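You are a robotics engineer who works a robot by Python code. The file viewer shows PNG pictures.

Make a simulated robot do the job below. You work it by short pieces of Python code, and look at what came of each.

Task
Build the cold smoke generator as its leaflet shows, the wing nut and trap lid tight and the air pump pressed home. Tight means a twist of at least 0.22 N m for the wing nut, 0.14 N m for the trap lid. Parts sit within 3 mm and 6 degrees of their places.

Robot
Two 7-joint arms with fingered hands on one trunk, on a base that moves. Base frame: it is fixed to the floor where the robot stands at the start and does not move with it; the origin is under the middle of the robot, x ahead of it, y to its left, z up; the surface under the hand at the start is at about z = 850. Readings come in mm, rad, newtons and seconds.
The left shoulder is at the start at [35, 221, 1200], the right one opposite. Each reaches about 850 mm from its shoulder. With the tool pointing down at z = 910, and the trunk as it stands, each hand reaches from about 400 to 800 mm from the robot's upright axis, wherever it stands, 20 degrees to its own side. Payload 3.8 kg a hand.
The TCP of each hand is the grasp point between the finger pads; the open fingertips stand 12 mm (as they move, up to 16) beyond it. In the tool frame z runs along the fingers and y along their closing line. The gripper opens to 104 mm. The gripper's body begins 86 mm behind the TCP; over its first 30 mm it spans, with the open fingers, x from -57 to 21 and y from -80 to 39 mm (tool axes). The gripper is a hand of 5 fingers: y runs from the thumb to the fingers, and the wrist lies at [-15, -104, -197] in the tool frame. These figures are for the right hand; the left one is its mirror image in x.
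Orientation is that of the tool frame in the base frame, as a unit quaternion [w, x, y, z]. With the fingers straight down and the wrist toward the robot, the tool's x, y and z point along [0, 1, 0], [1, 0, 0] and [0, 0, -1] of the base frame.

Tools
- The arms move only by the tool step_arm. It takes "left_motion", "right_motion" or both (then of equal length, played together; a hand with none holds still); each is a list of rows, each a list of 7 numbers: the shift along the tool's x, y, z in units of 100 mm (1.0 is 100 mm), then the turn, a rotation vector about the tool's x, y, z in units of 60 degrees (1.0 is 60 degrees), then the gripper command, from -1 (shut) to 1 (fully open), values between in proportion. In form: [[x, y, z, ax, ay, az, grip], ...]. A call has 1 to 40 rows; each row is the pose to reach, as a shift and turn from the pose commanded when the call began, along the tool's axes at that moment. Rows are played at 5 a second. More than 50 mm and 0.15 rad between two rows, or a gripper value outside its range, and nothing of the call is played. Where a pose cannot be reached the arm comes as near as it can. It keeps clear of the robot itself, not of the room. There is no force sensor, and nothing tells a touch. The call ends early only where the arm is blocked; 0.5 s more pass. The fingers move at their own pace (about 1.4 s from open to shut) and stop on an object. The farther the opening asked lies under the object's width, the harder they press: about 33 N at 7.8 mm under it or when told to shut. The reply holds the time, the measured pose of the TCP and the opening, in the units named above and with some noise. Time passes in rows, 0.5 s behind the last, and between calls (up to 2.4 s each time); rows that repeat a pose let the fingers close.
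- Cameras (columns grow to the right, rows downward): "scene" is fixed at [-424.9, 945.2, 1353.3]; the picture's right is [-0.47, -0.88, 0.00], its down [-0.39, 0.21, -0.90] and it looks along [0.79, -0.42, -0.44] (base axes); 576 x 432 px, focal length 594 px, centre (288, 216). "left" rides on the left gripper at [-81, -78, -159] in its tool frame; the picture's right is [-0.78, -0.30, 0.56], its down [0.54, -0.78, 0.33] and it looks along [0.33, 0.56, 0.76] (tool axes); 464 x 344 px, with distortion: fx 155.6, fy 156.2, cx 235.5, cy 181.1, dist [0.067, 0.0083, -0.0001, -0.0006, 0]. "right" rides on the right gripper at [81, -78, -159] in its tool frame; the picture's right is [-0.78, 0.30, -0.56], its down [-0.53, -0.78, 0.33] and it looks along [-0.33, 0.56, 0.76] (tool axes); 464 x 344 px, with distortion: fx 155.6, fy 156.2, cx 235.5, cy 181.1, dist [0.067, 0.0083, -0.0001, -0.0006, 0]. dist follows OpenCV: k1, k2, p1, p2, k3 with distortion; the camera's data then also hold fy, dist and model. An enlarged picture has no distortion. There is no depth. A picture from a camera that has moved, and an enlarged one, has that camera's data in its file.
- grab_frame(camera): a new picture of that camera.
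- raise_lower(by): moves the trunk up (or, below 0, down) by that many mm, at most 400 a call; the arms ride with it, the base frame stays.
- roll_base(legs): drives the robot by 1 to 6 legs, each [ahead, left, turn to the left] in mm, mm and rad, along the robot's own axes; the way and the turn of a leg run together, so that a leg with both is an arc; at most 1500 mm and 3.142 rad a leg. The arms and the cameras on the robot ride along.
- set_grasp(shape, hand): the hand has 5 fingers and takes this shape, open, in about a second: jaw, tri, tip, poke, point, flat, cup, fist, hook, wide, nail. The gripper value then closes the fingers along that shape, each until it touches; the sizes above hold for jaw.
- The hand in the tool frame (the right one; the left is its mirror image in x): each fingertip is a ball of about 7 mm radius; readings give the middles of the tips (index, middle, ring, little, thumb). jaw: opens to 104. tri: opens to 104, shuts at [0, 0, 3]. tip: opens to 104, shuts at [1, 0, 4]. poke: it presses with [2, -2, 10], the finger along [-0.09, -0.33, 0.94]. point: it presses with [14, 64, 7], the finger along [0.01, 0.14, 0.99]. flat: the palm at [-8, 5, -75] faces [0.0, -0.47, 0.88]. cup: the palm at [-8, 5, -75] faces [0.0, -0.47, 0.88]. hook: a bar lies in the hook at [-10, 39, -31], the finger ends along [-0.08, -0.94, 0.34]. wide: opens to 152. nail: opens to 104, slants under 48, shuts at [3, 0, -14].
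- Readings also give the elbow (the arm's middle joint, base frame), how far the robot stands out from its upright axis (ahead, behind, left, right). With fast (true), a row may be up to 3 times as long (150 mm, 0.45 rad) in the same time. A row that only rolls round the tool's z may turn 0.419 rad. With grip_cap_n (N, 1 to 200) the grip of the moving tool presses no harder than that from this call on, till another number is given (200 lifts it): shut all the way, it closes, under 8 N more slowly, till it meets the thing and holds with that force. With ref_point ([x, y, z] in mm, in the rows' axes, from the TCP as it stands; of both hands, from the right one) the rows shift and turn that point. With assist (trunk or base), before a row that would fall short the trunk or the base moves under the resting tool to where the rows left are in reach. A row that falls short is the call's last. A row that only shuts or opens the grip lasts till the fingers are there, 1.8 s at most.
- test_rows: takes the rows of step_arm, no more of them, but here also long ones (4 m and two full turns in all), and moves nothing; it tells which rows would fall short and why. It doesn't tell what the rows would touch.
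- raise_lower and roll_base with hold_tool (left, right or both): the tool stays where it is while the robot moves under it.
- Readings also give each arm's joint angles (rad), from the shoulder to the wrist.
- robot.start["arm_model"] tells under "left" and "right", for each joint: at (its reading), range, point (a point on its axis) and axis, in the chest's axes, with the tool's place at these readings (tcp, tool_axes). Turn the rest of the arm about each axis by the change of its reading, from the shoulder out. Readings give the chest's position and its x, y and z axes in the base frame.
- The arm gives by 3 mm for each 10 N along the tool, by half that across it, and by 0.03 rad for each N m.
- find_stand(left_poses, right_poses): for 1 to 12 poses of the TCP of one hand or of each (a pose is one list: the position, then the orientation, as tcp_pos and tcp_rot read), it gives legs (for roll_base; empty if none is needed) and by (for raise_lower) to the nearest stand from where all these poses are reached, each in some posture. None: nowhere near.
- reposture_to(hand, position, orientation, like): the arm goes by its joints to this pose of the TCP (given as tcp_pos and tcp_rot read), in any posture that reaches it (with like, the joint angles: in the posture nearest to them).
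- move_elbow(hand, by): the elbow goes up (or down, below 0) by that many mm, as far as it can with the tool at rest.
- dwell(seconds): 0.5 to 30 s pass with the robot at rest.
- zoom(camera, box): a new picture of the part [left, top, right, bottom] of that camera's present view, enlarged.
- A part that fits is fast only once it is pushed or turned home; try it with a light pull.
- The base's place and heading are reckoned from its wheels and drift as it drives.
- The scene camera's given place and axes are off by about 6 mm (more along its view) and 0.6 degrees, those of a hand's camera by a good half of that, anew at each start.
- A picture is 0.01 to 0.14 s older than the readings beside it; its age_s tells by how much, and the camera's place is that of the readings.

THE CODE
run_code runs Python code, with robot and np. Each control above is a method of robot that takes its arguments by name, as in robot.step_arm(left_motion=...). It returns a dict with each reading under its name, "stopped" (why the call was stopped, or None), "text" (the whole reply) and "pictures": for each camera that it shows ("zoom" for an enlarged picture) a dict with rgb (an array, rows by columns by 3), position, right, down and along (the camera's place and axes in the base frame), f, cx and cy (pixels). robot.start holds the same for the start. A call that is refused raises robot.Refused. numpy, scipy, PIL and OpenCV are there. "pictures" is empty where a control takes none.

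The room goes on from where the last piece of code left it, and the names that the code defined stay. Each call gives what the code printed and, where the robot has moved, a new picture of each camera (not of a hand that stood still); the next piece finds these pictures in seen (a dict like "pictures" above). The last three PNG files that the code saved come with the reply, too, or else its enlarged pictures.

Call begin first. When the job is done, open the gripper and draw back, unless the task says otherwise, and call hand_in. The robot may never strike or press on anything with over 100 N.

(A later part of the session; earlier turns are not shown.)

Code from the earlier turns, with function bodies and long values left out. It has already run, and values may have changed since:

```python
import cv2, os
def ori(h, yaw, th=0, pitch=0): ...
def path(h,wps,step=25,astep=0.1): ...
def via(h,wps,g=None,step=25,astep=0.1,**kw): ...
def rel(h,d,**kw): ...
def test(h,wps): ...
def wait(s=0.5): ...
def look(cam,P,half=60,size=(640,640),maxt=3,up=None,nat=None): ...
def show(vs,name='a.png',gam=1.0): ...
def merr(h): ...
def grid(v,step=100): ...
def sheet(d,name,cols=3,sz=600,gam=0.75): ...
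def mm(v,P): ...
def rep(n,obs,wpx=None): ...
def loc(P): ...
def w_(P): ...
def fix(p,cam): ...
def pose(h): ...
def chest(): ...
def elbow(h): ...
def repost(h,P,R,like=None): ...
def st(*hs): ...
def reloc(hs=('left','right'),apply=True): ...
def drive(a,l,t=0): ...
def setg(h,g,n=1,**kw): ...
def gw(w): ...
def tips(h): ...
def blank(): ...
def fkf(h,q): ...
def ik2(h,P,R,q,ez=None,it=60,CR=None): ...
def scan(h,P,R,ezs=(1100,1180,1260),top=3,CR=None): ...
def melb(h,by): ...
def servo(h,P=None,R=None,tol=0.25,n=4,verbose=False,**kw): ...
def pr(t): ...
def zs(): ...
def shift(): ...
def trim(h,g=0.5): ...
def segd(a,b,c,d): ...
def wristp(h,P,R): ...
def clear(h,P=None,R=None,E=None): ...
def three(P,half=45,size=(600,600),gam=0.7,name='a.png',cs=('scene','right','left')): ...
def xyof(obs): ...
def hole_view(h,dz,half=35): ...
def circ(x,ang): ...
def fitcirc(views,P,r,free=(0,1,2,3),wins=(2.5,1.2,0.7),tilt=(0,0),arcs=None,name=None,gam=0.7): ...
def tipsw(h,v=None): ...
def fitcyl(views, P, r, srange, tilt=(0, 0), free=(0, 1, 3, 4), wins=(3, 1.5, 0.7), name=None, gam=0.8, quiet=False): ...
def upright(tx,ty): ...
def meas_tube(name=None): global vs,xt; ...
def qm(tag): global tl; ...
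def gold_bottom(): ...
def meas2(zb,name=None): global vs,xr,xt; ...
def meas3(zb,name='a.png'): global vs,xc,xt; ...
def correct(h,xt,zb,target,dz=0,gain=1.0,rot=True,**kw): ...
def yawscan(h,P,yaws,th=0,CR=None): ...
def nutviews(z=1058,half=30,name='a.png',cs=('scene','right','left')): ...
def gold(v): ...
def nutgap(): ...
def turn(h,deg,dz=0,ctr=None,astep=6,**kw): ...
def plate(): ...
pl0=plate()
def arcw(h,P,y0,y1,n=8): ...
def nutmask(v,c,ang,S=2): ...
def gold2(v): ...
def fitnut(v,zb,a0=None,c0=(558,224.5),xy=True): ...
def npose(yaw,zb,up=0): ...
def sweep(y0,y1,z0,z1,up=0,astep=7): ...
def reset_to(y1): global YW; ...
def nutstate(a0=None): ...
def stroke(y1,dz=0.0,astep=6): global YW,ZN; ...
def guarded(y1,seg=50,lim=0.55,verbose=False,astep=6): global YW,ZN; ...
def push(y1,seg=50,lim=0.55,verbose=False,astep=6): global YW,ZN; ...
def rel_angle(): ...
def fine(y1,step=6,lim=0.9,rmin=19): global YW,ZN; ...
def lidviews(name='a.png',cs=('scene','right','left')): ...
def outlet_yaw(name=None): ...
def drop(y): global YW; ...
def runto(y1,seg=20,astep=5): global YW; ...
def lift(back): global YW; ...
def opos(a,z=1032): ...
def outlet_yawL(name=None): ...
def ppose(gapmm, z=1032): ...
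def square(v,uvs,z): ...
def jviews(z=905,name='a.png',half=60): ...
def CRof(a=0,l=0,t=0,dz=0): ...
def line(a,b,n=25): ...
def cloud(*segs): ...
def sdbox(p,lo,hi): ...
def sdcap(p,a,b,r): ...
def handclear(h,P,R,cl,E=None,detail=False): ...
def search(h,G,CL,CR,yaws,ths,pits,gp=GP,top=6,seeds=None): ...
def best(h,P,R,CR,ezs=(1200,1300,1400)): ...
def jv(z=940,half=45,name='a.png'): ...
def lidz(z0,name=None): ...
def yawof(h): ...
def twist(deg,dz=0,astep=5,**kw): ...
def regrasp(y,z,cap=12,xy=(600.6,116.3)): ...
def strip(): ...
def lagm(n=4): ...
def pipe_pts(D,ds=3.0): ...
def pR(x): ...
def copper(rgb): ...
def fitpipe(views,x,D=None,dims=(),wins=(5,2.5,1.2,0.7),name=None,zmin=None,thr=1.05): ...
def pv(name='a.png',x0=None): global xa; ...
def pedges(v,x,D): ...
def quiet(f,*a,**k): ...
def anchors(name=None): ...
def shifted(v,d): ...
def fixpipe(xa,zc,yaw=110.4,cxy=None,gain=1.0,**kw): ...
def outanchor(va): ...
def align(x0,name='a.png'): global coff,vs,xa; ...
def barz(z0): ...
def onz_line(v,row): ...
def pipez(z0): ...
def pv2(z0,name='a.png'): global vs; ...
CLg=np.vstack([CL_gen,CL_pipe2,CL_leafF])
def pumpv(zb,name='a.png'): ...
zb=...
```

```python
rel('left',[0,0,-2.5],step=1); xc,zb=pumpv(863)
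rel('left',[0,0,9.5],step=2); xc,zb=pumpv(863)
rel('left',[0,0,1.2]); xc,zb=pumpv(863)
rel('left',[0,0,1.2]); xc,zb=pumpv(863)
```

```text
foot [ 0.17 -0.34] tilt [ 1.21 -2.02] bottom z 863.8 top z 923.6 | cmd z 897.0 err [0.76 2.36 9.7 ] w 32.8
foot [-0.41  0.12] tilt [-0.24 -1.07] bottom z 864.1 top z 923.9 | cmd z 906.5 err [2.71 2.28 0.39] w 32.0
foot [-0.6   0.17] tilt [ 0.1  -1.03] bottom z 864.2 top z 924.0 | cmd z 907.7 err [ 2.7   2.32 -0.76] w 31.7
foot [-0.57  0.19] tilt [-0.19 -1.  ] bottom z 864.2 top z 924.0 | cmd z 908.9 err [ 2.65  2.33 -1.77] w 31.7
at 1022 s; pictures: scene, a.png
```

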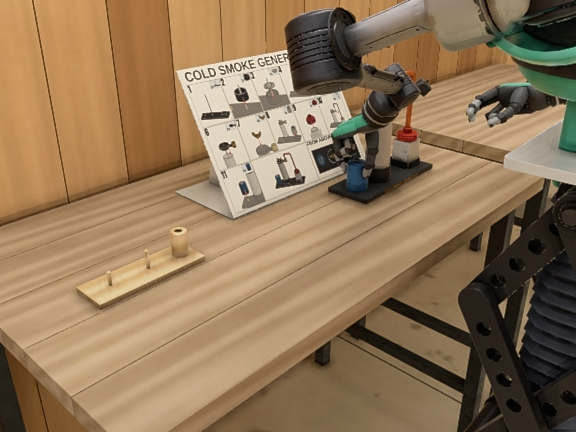

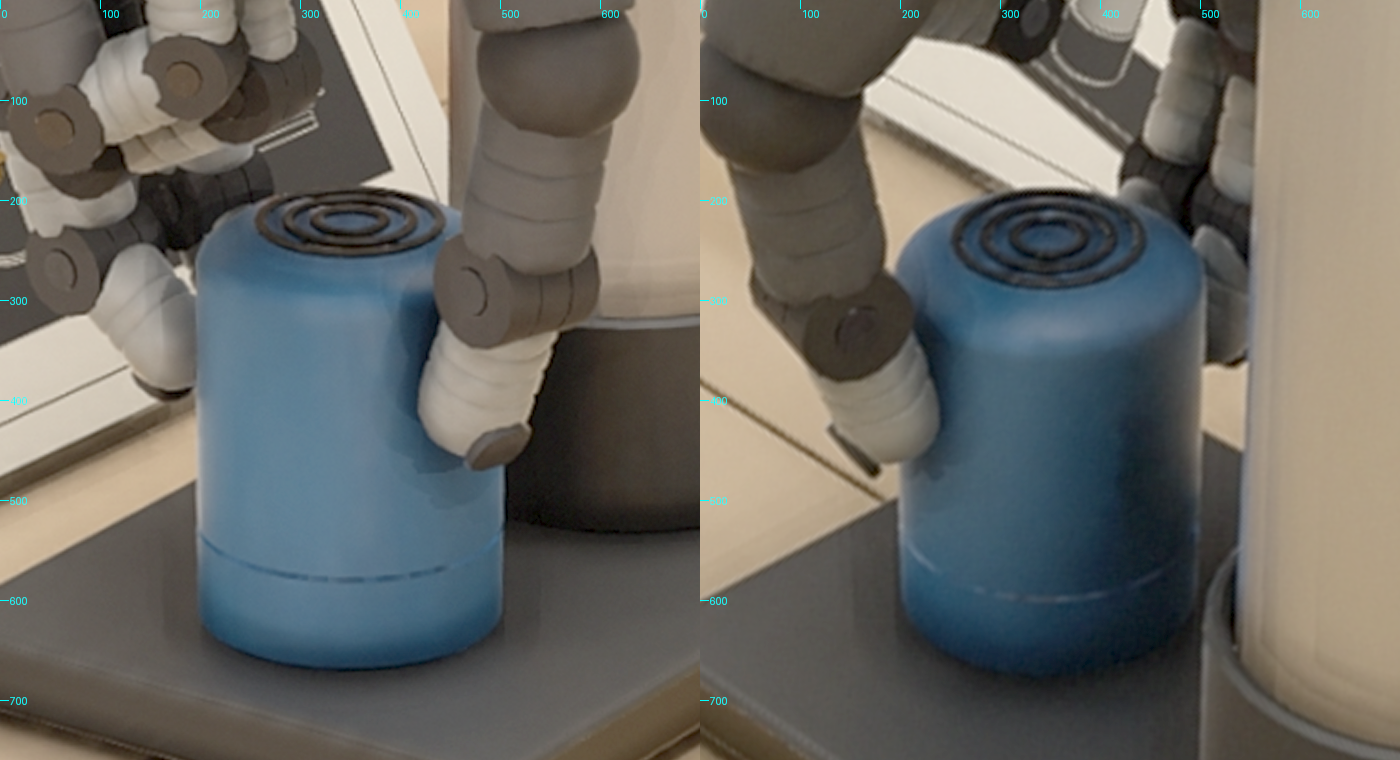

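```python
def ptop():
    v=look('scene',[531,292.4,900],50,(700,760),maxt=2); x=quiet(fitcirc,[v],[531.1,292.45,923.8],13.6,free=(2,),wins=(2,1,.5)); return round(float(x[2]),2),v
print(ptop()[0],merr('left')[0])
rel('left',[0,0,1.2]); print(ptop()[0],merr('left')[0])
rel('left',[0,0,-12.5],step=1.5); print(ptop()[0],merr('left')[0])
wait(0.6)
rel('left',[0.8,1.2,8.3],step=2); print(ptop()[0],merr('left')[0])
setg('left',gw(62),3); print(ptop()[0],merr('left')[0])
rel('left',[0,0,45],step=12); z,v=ptop(); print(z); st('left')
vn=[look(c_,[531,292.4,895],50,(640,700),maxt=2) for c_ in ('scene','right','left')]; show([grid(v) for v in vn],'a.png',.6)
xt=fitcirc(vn,[531.1,292.45,923.8],13.6,wins=(2,1,.5))
```

```text
923.74 [ 2.65  2.33 -1.77]
923.74 [ 2.57  2.39 -2.86]
923.74 [ 2.65  2.12 10.55]
923.73 [1.86 1.23 2.32]
923.73 [ 1.72  3.01 -0.1 ]
923.73
left [527.72 295.32 952.7 ] err [-0.82  2.64  1.81] [ 0.05 -0.11  0.3 ] w 62.9 elb [ 250.  559. 1236.] q [ 1.28  0.2  -1.77  1.6   0.57 -1.23  1.58] chest z 1327.9
circle [530.83 292.17 923.68  13.67] tilt [0. 0.] med res 0.16 175
at 1029 s; pictures: scene, left, a.png
```

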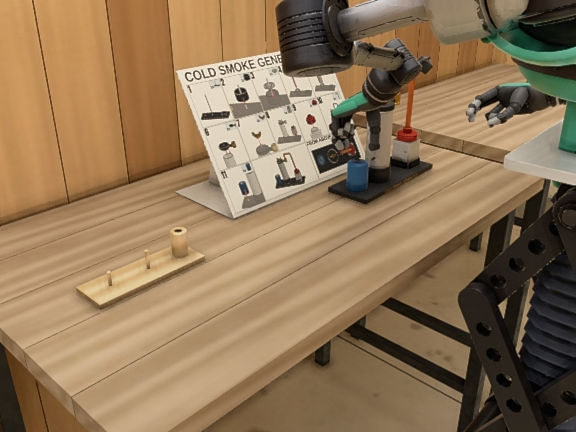

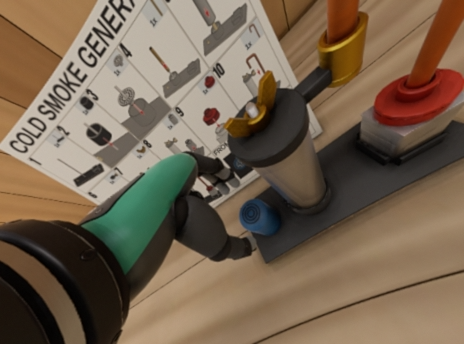

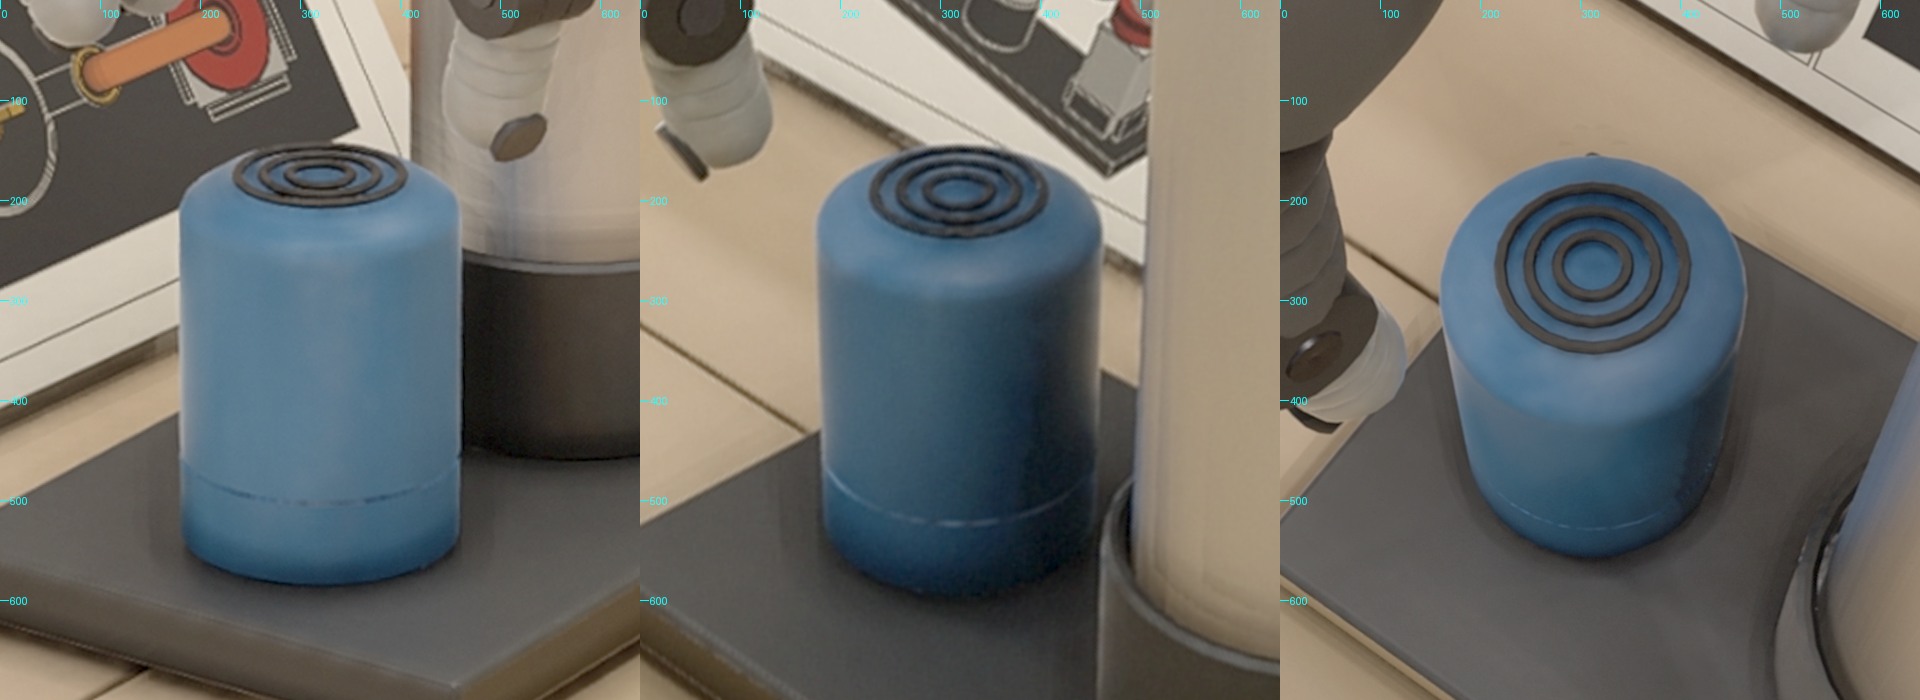

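```python
wps=[(np.array([505,350,975.]),None),(np.array([420,480,1090.]),ori('left',-10,20))]
print(min(handclear('left',P,R,CLg) for P,R in path('left',wps,10))); t=test('left',wps); print(t[:80]); assert 'every row' in t
via('left',wps); setg('left',1,2)
wr=[(np.array([450,-20,1080.]),ori('right',10,45))]; t=test('right',wr); print(t[:80])
if 'every row' in t: via('right',wr)
setg('right',1,2); wait(1); st()
vf=[look(c_,[570,195,965],150,(900,900),maxt=3) for c_ in ('scene','right')]; show(vf,'a.png',.8)
vl=look('right',[690,400,985],250,(1500,1000),maxt=3); show(vl,'b.png',.9)
p1=plate(); print('plate picture change',np.abs(cv2.GaussianBlur(p1['rgb'],(0,0),2).astype(float)-cv2.GaussianBlur(pl0['rgb'],(0,0),2)).mean()); show([pl0,p1],'c.png')
print('pipe z',pipez(1077)[0],'red lid',lidz(0)[1] if False else '')
```

```text
30.069382192422808
every row is in reach
left fingertips at the last pose, as now bent (base frame)
every row is in reach
right fingertips at the last pose, as now bent (base frame
left [ 420.68  482.67 1089.4 ] err [ 0.68  2.67 -0.6 ] [ 0.17 -0.2   0.28] w 96.4 elb [  36.  718. 1313.] q [ 1.49  1.18 -1.66  2.08  1.52 -0.72  0.44] chest z 1333.3
right [ 450.32  -20.08 1081.56] err [ 0.32 -0.08  1.56] [-0.49 -0.03 -0.32] w 97.3 elb [  84. -264. 1352.] q [ 1.42  2.34 -1.91  2.29  2.41 -0.52 -0.32] chest z 1333.3
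plate picture change 9.576096913580248
pipe z 1075.9 red lid
at 1051 s; pictures: scene, right, left, a.png, b.png, c.png
```

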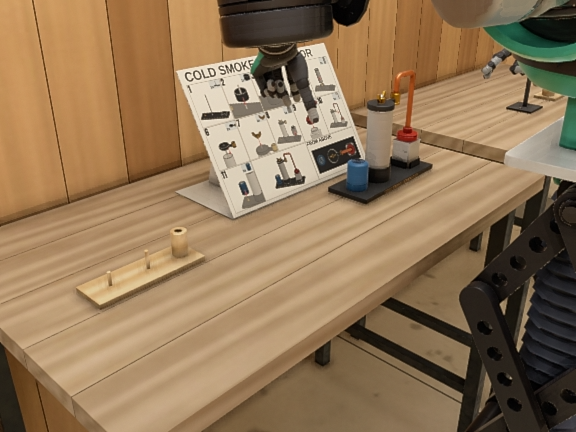

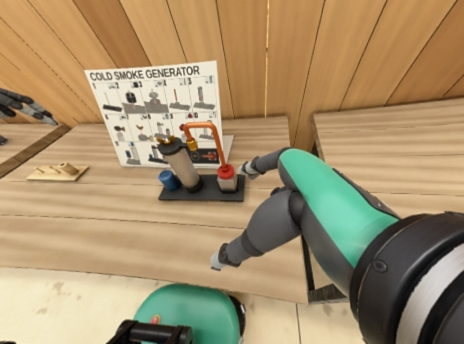

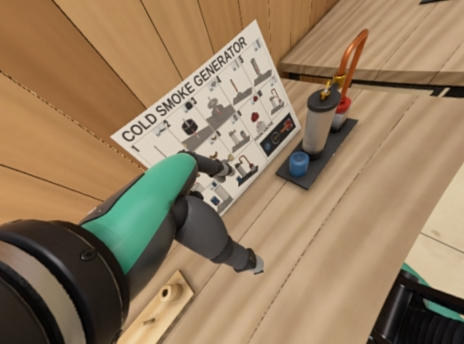

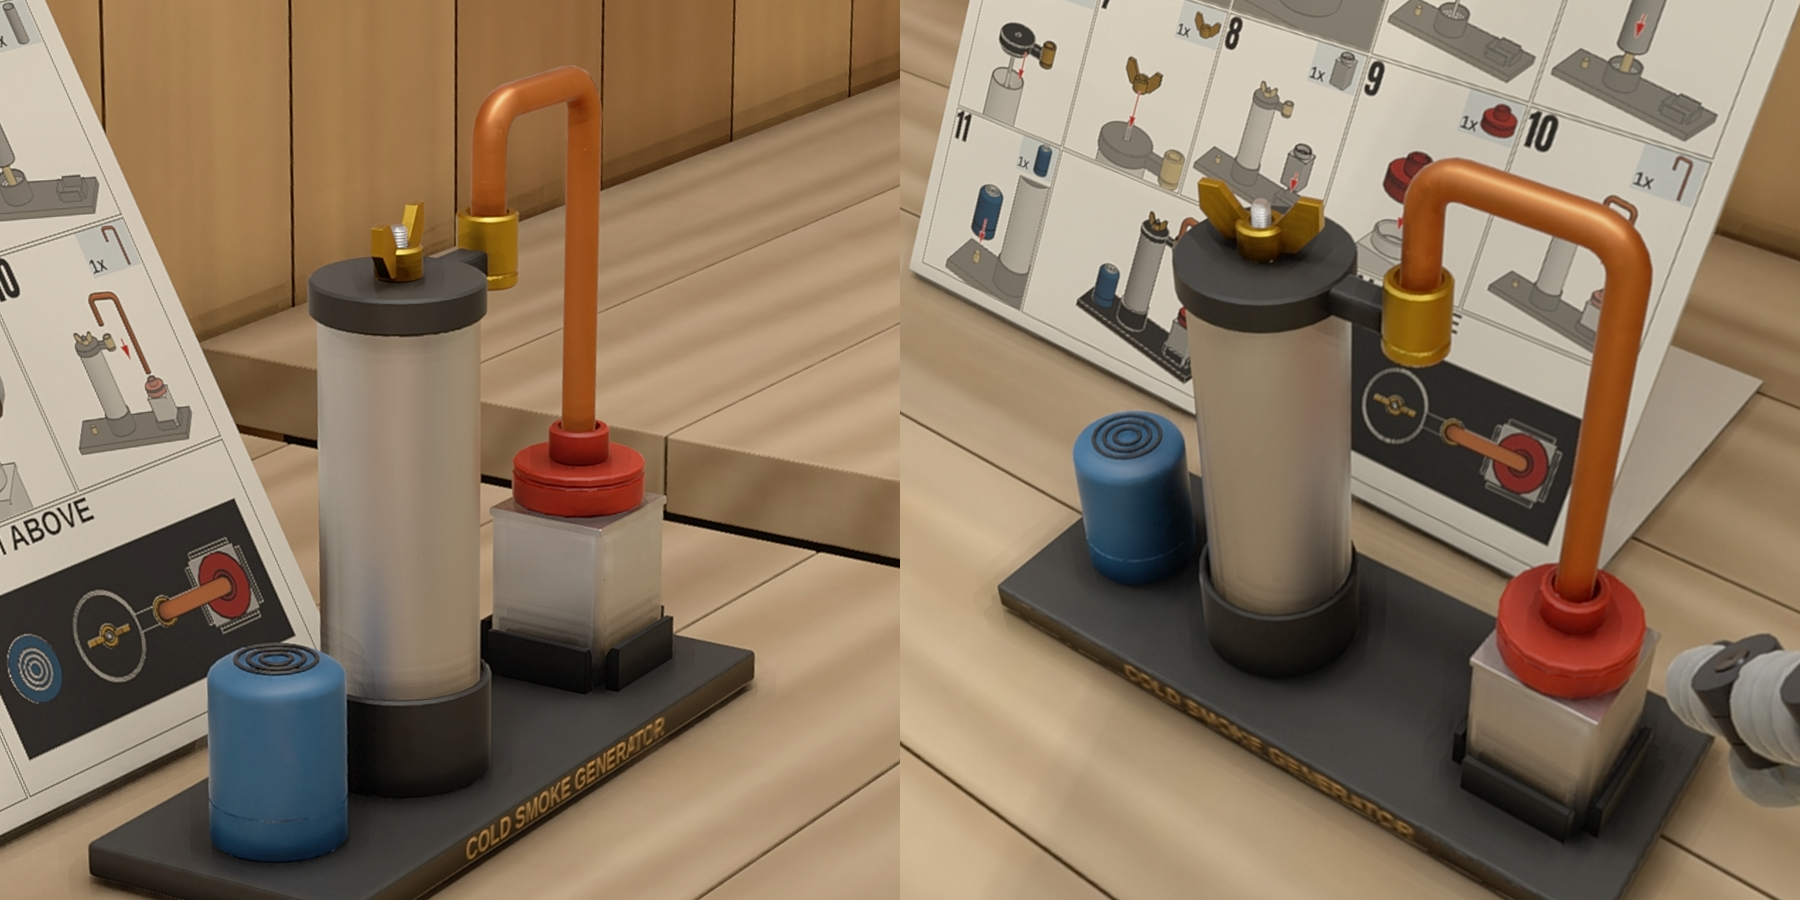

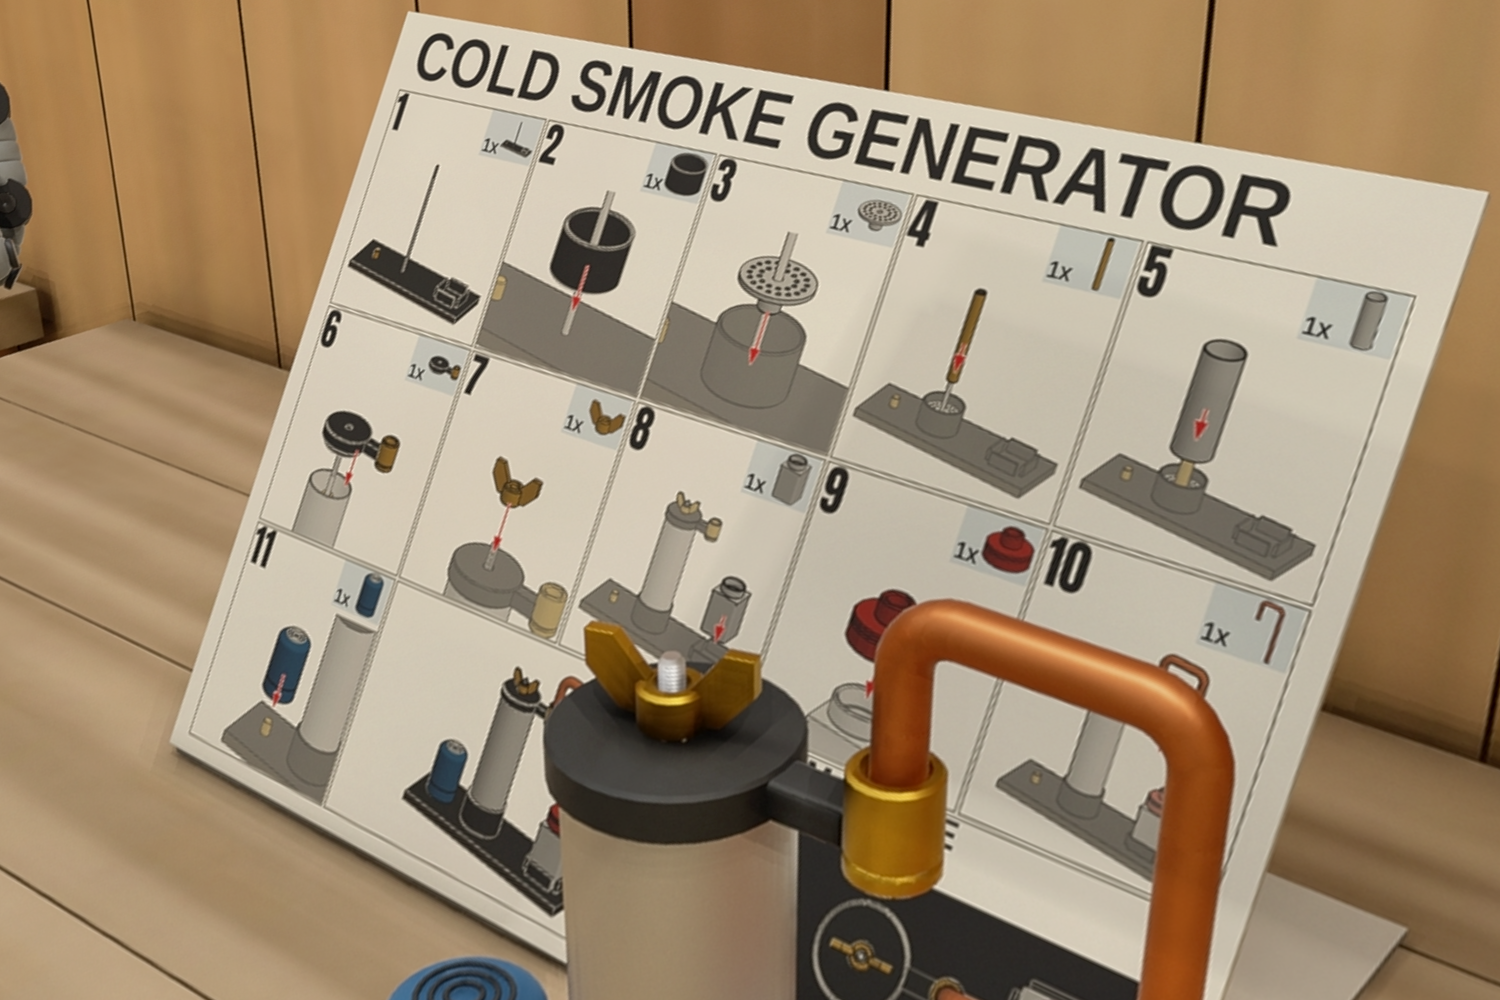

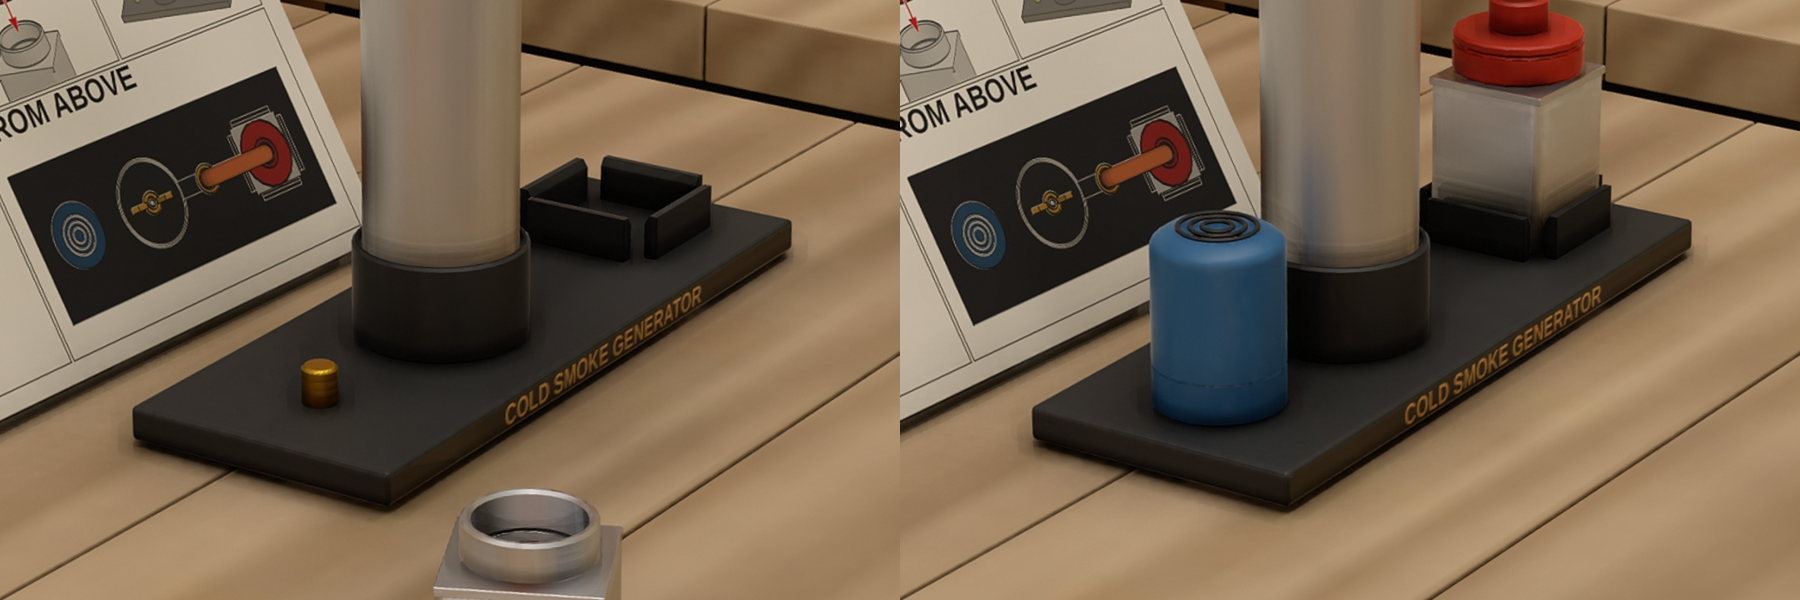

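Request:
hand_in()

```text
Handed in.
```

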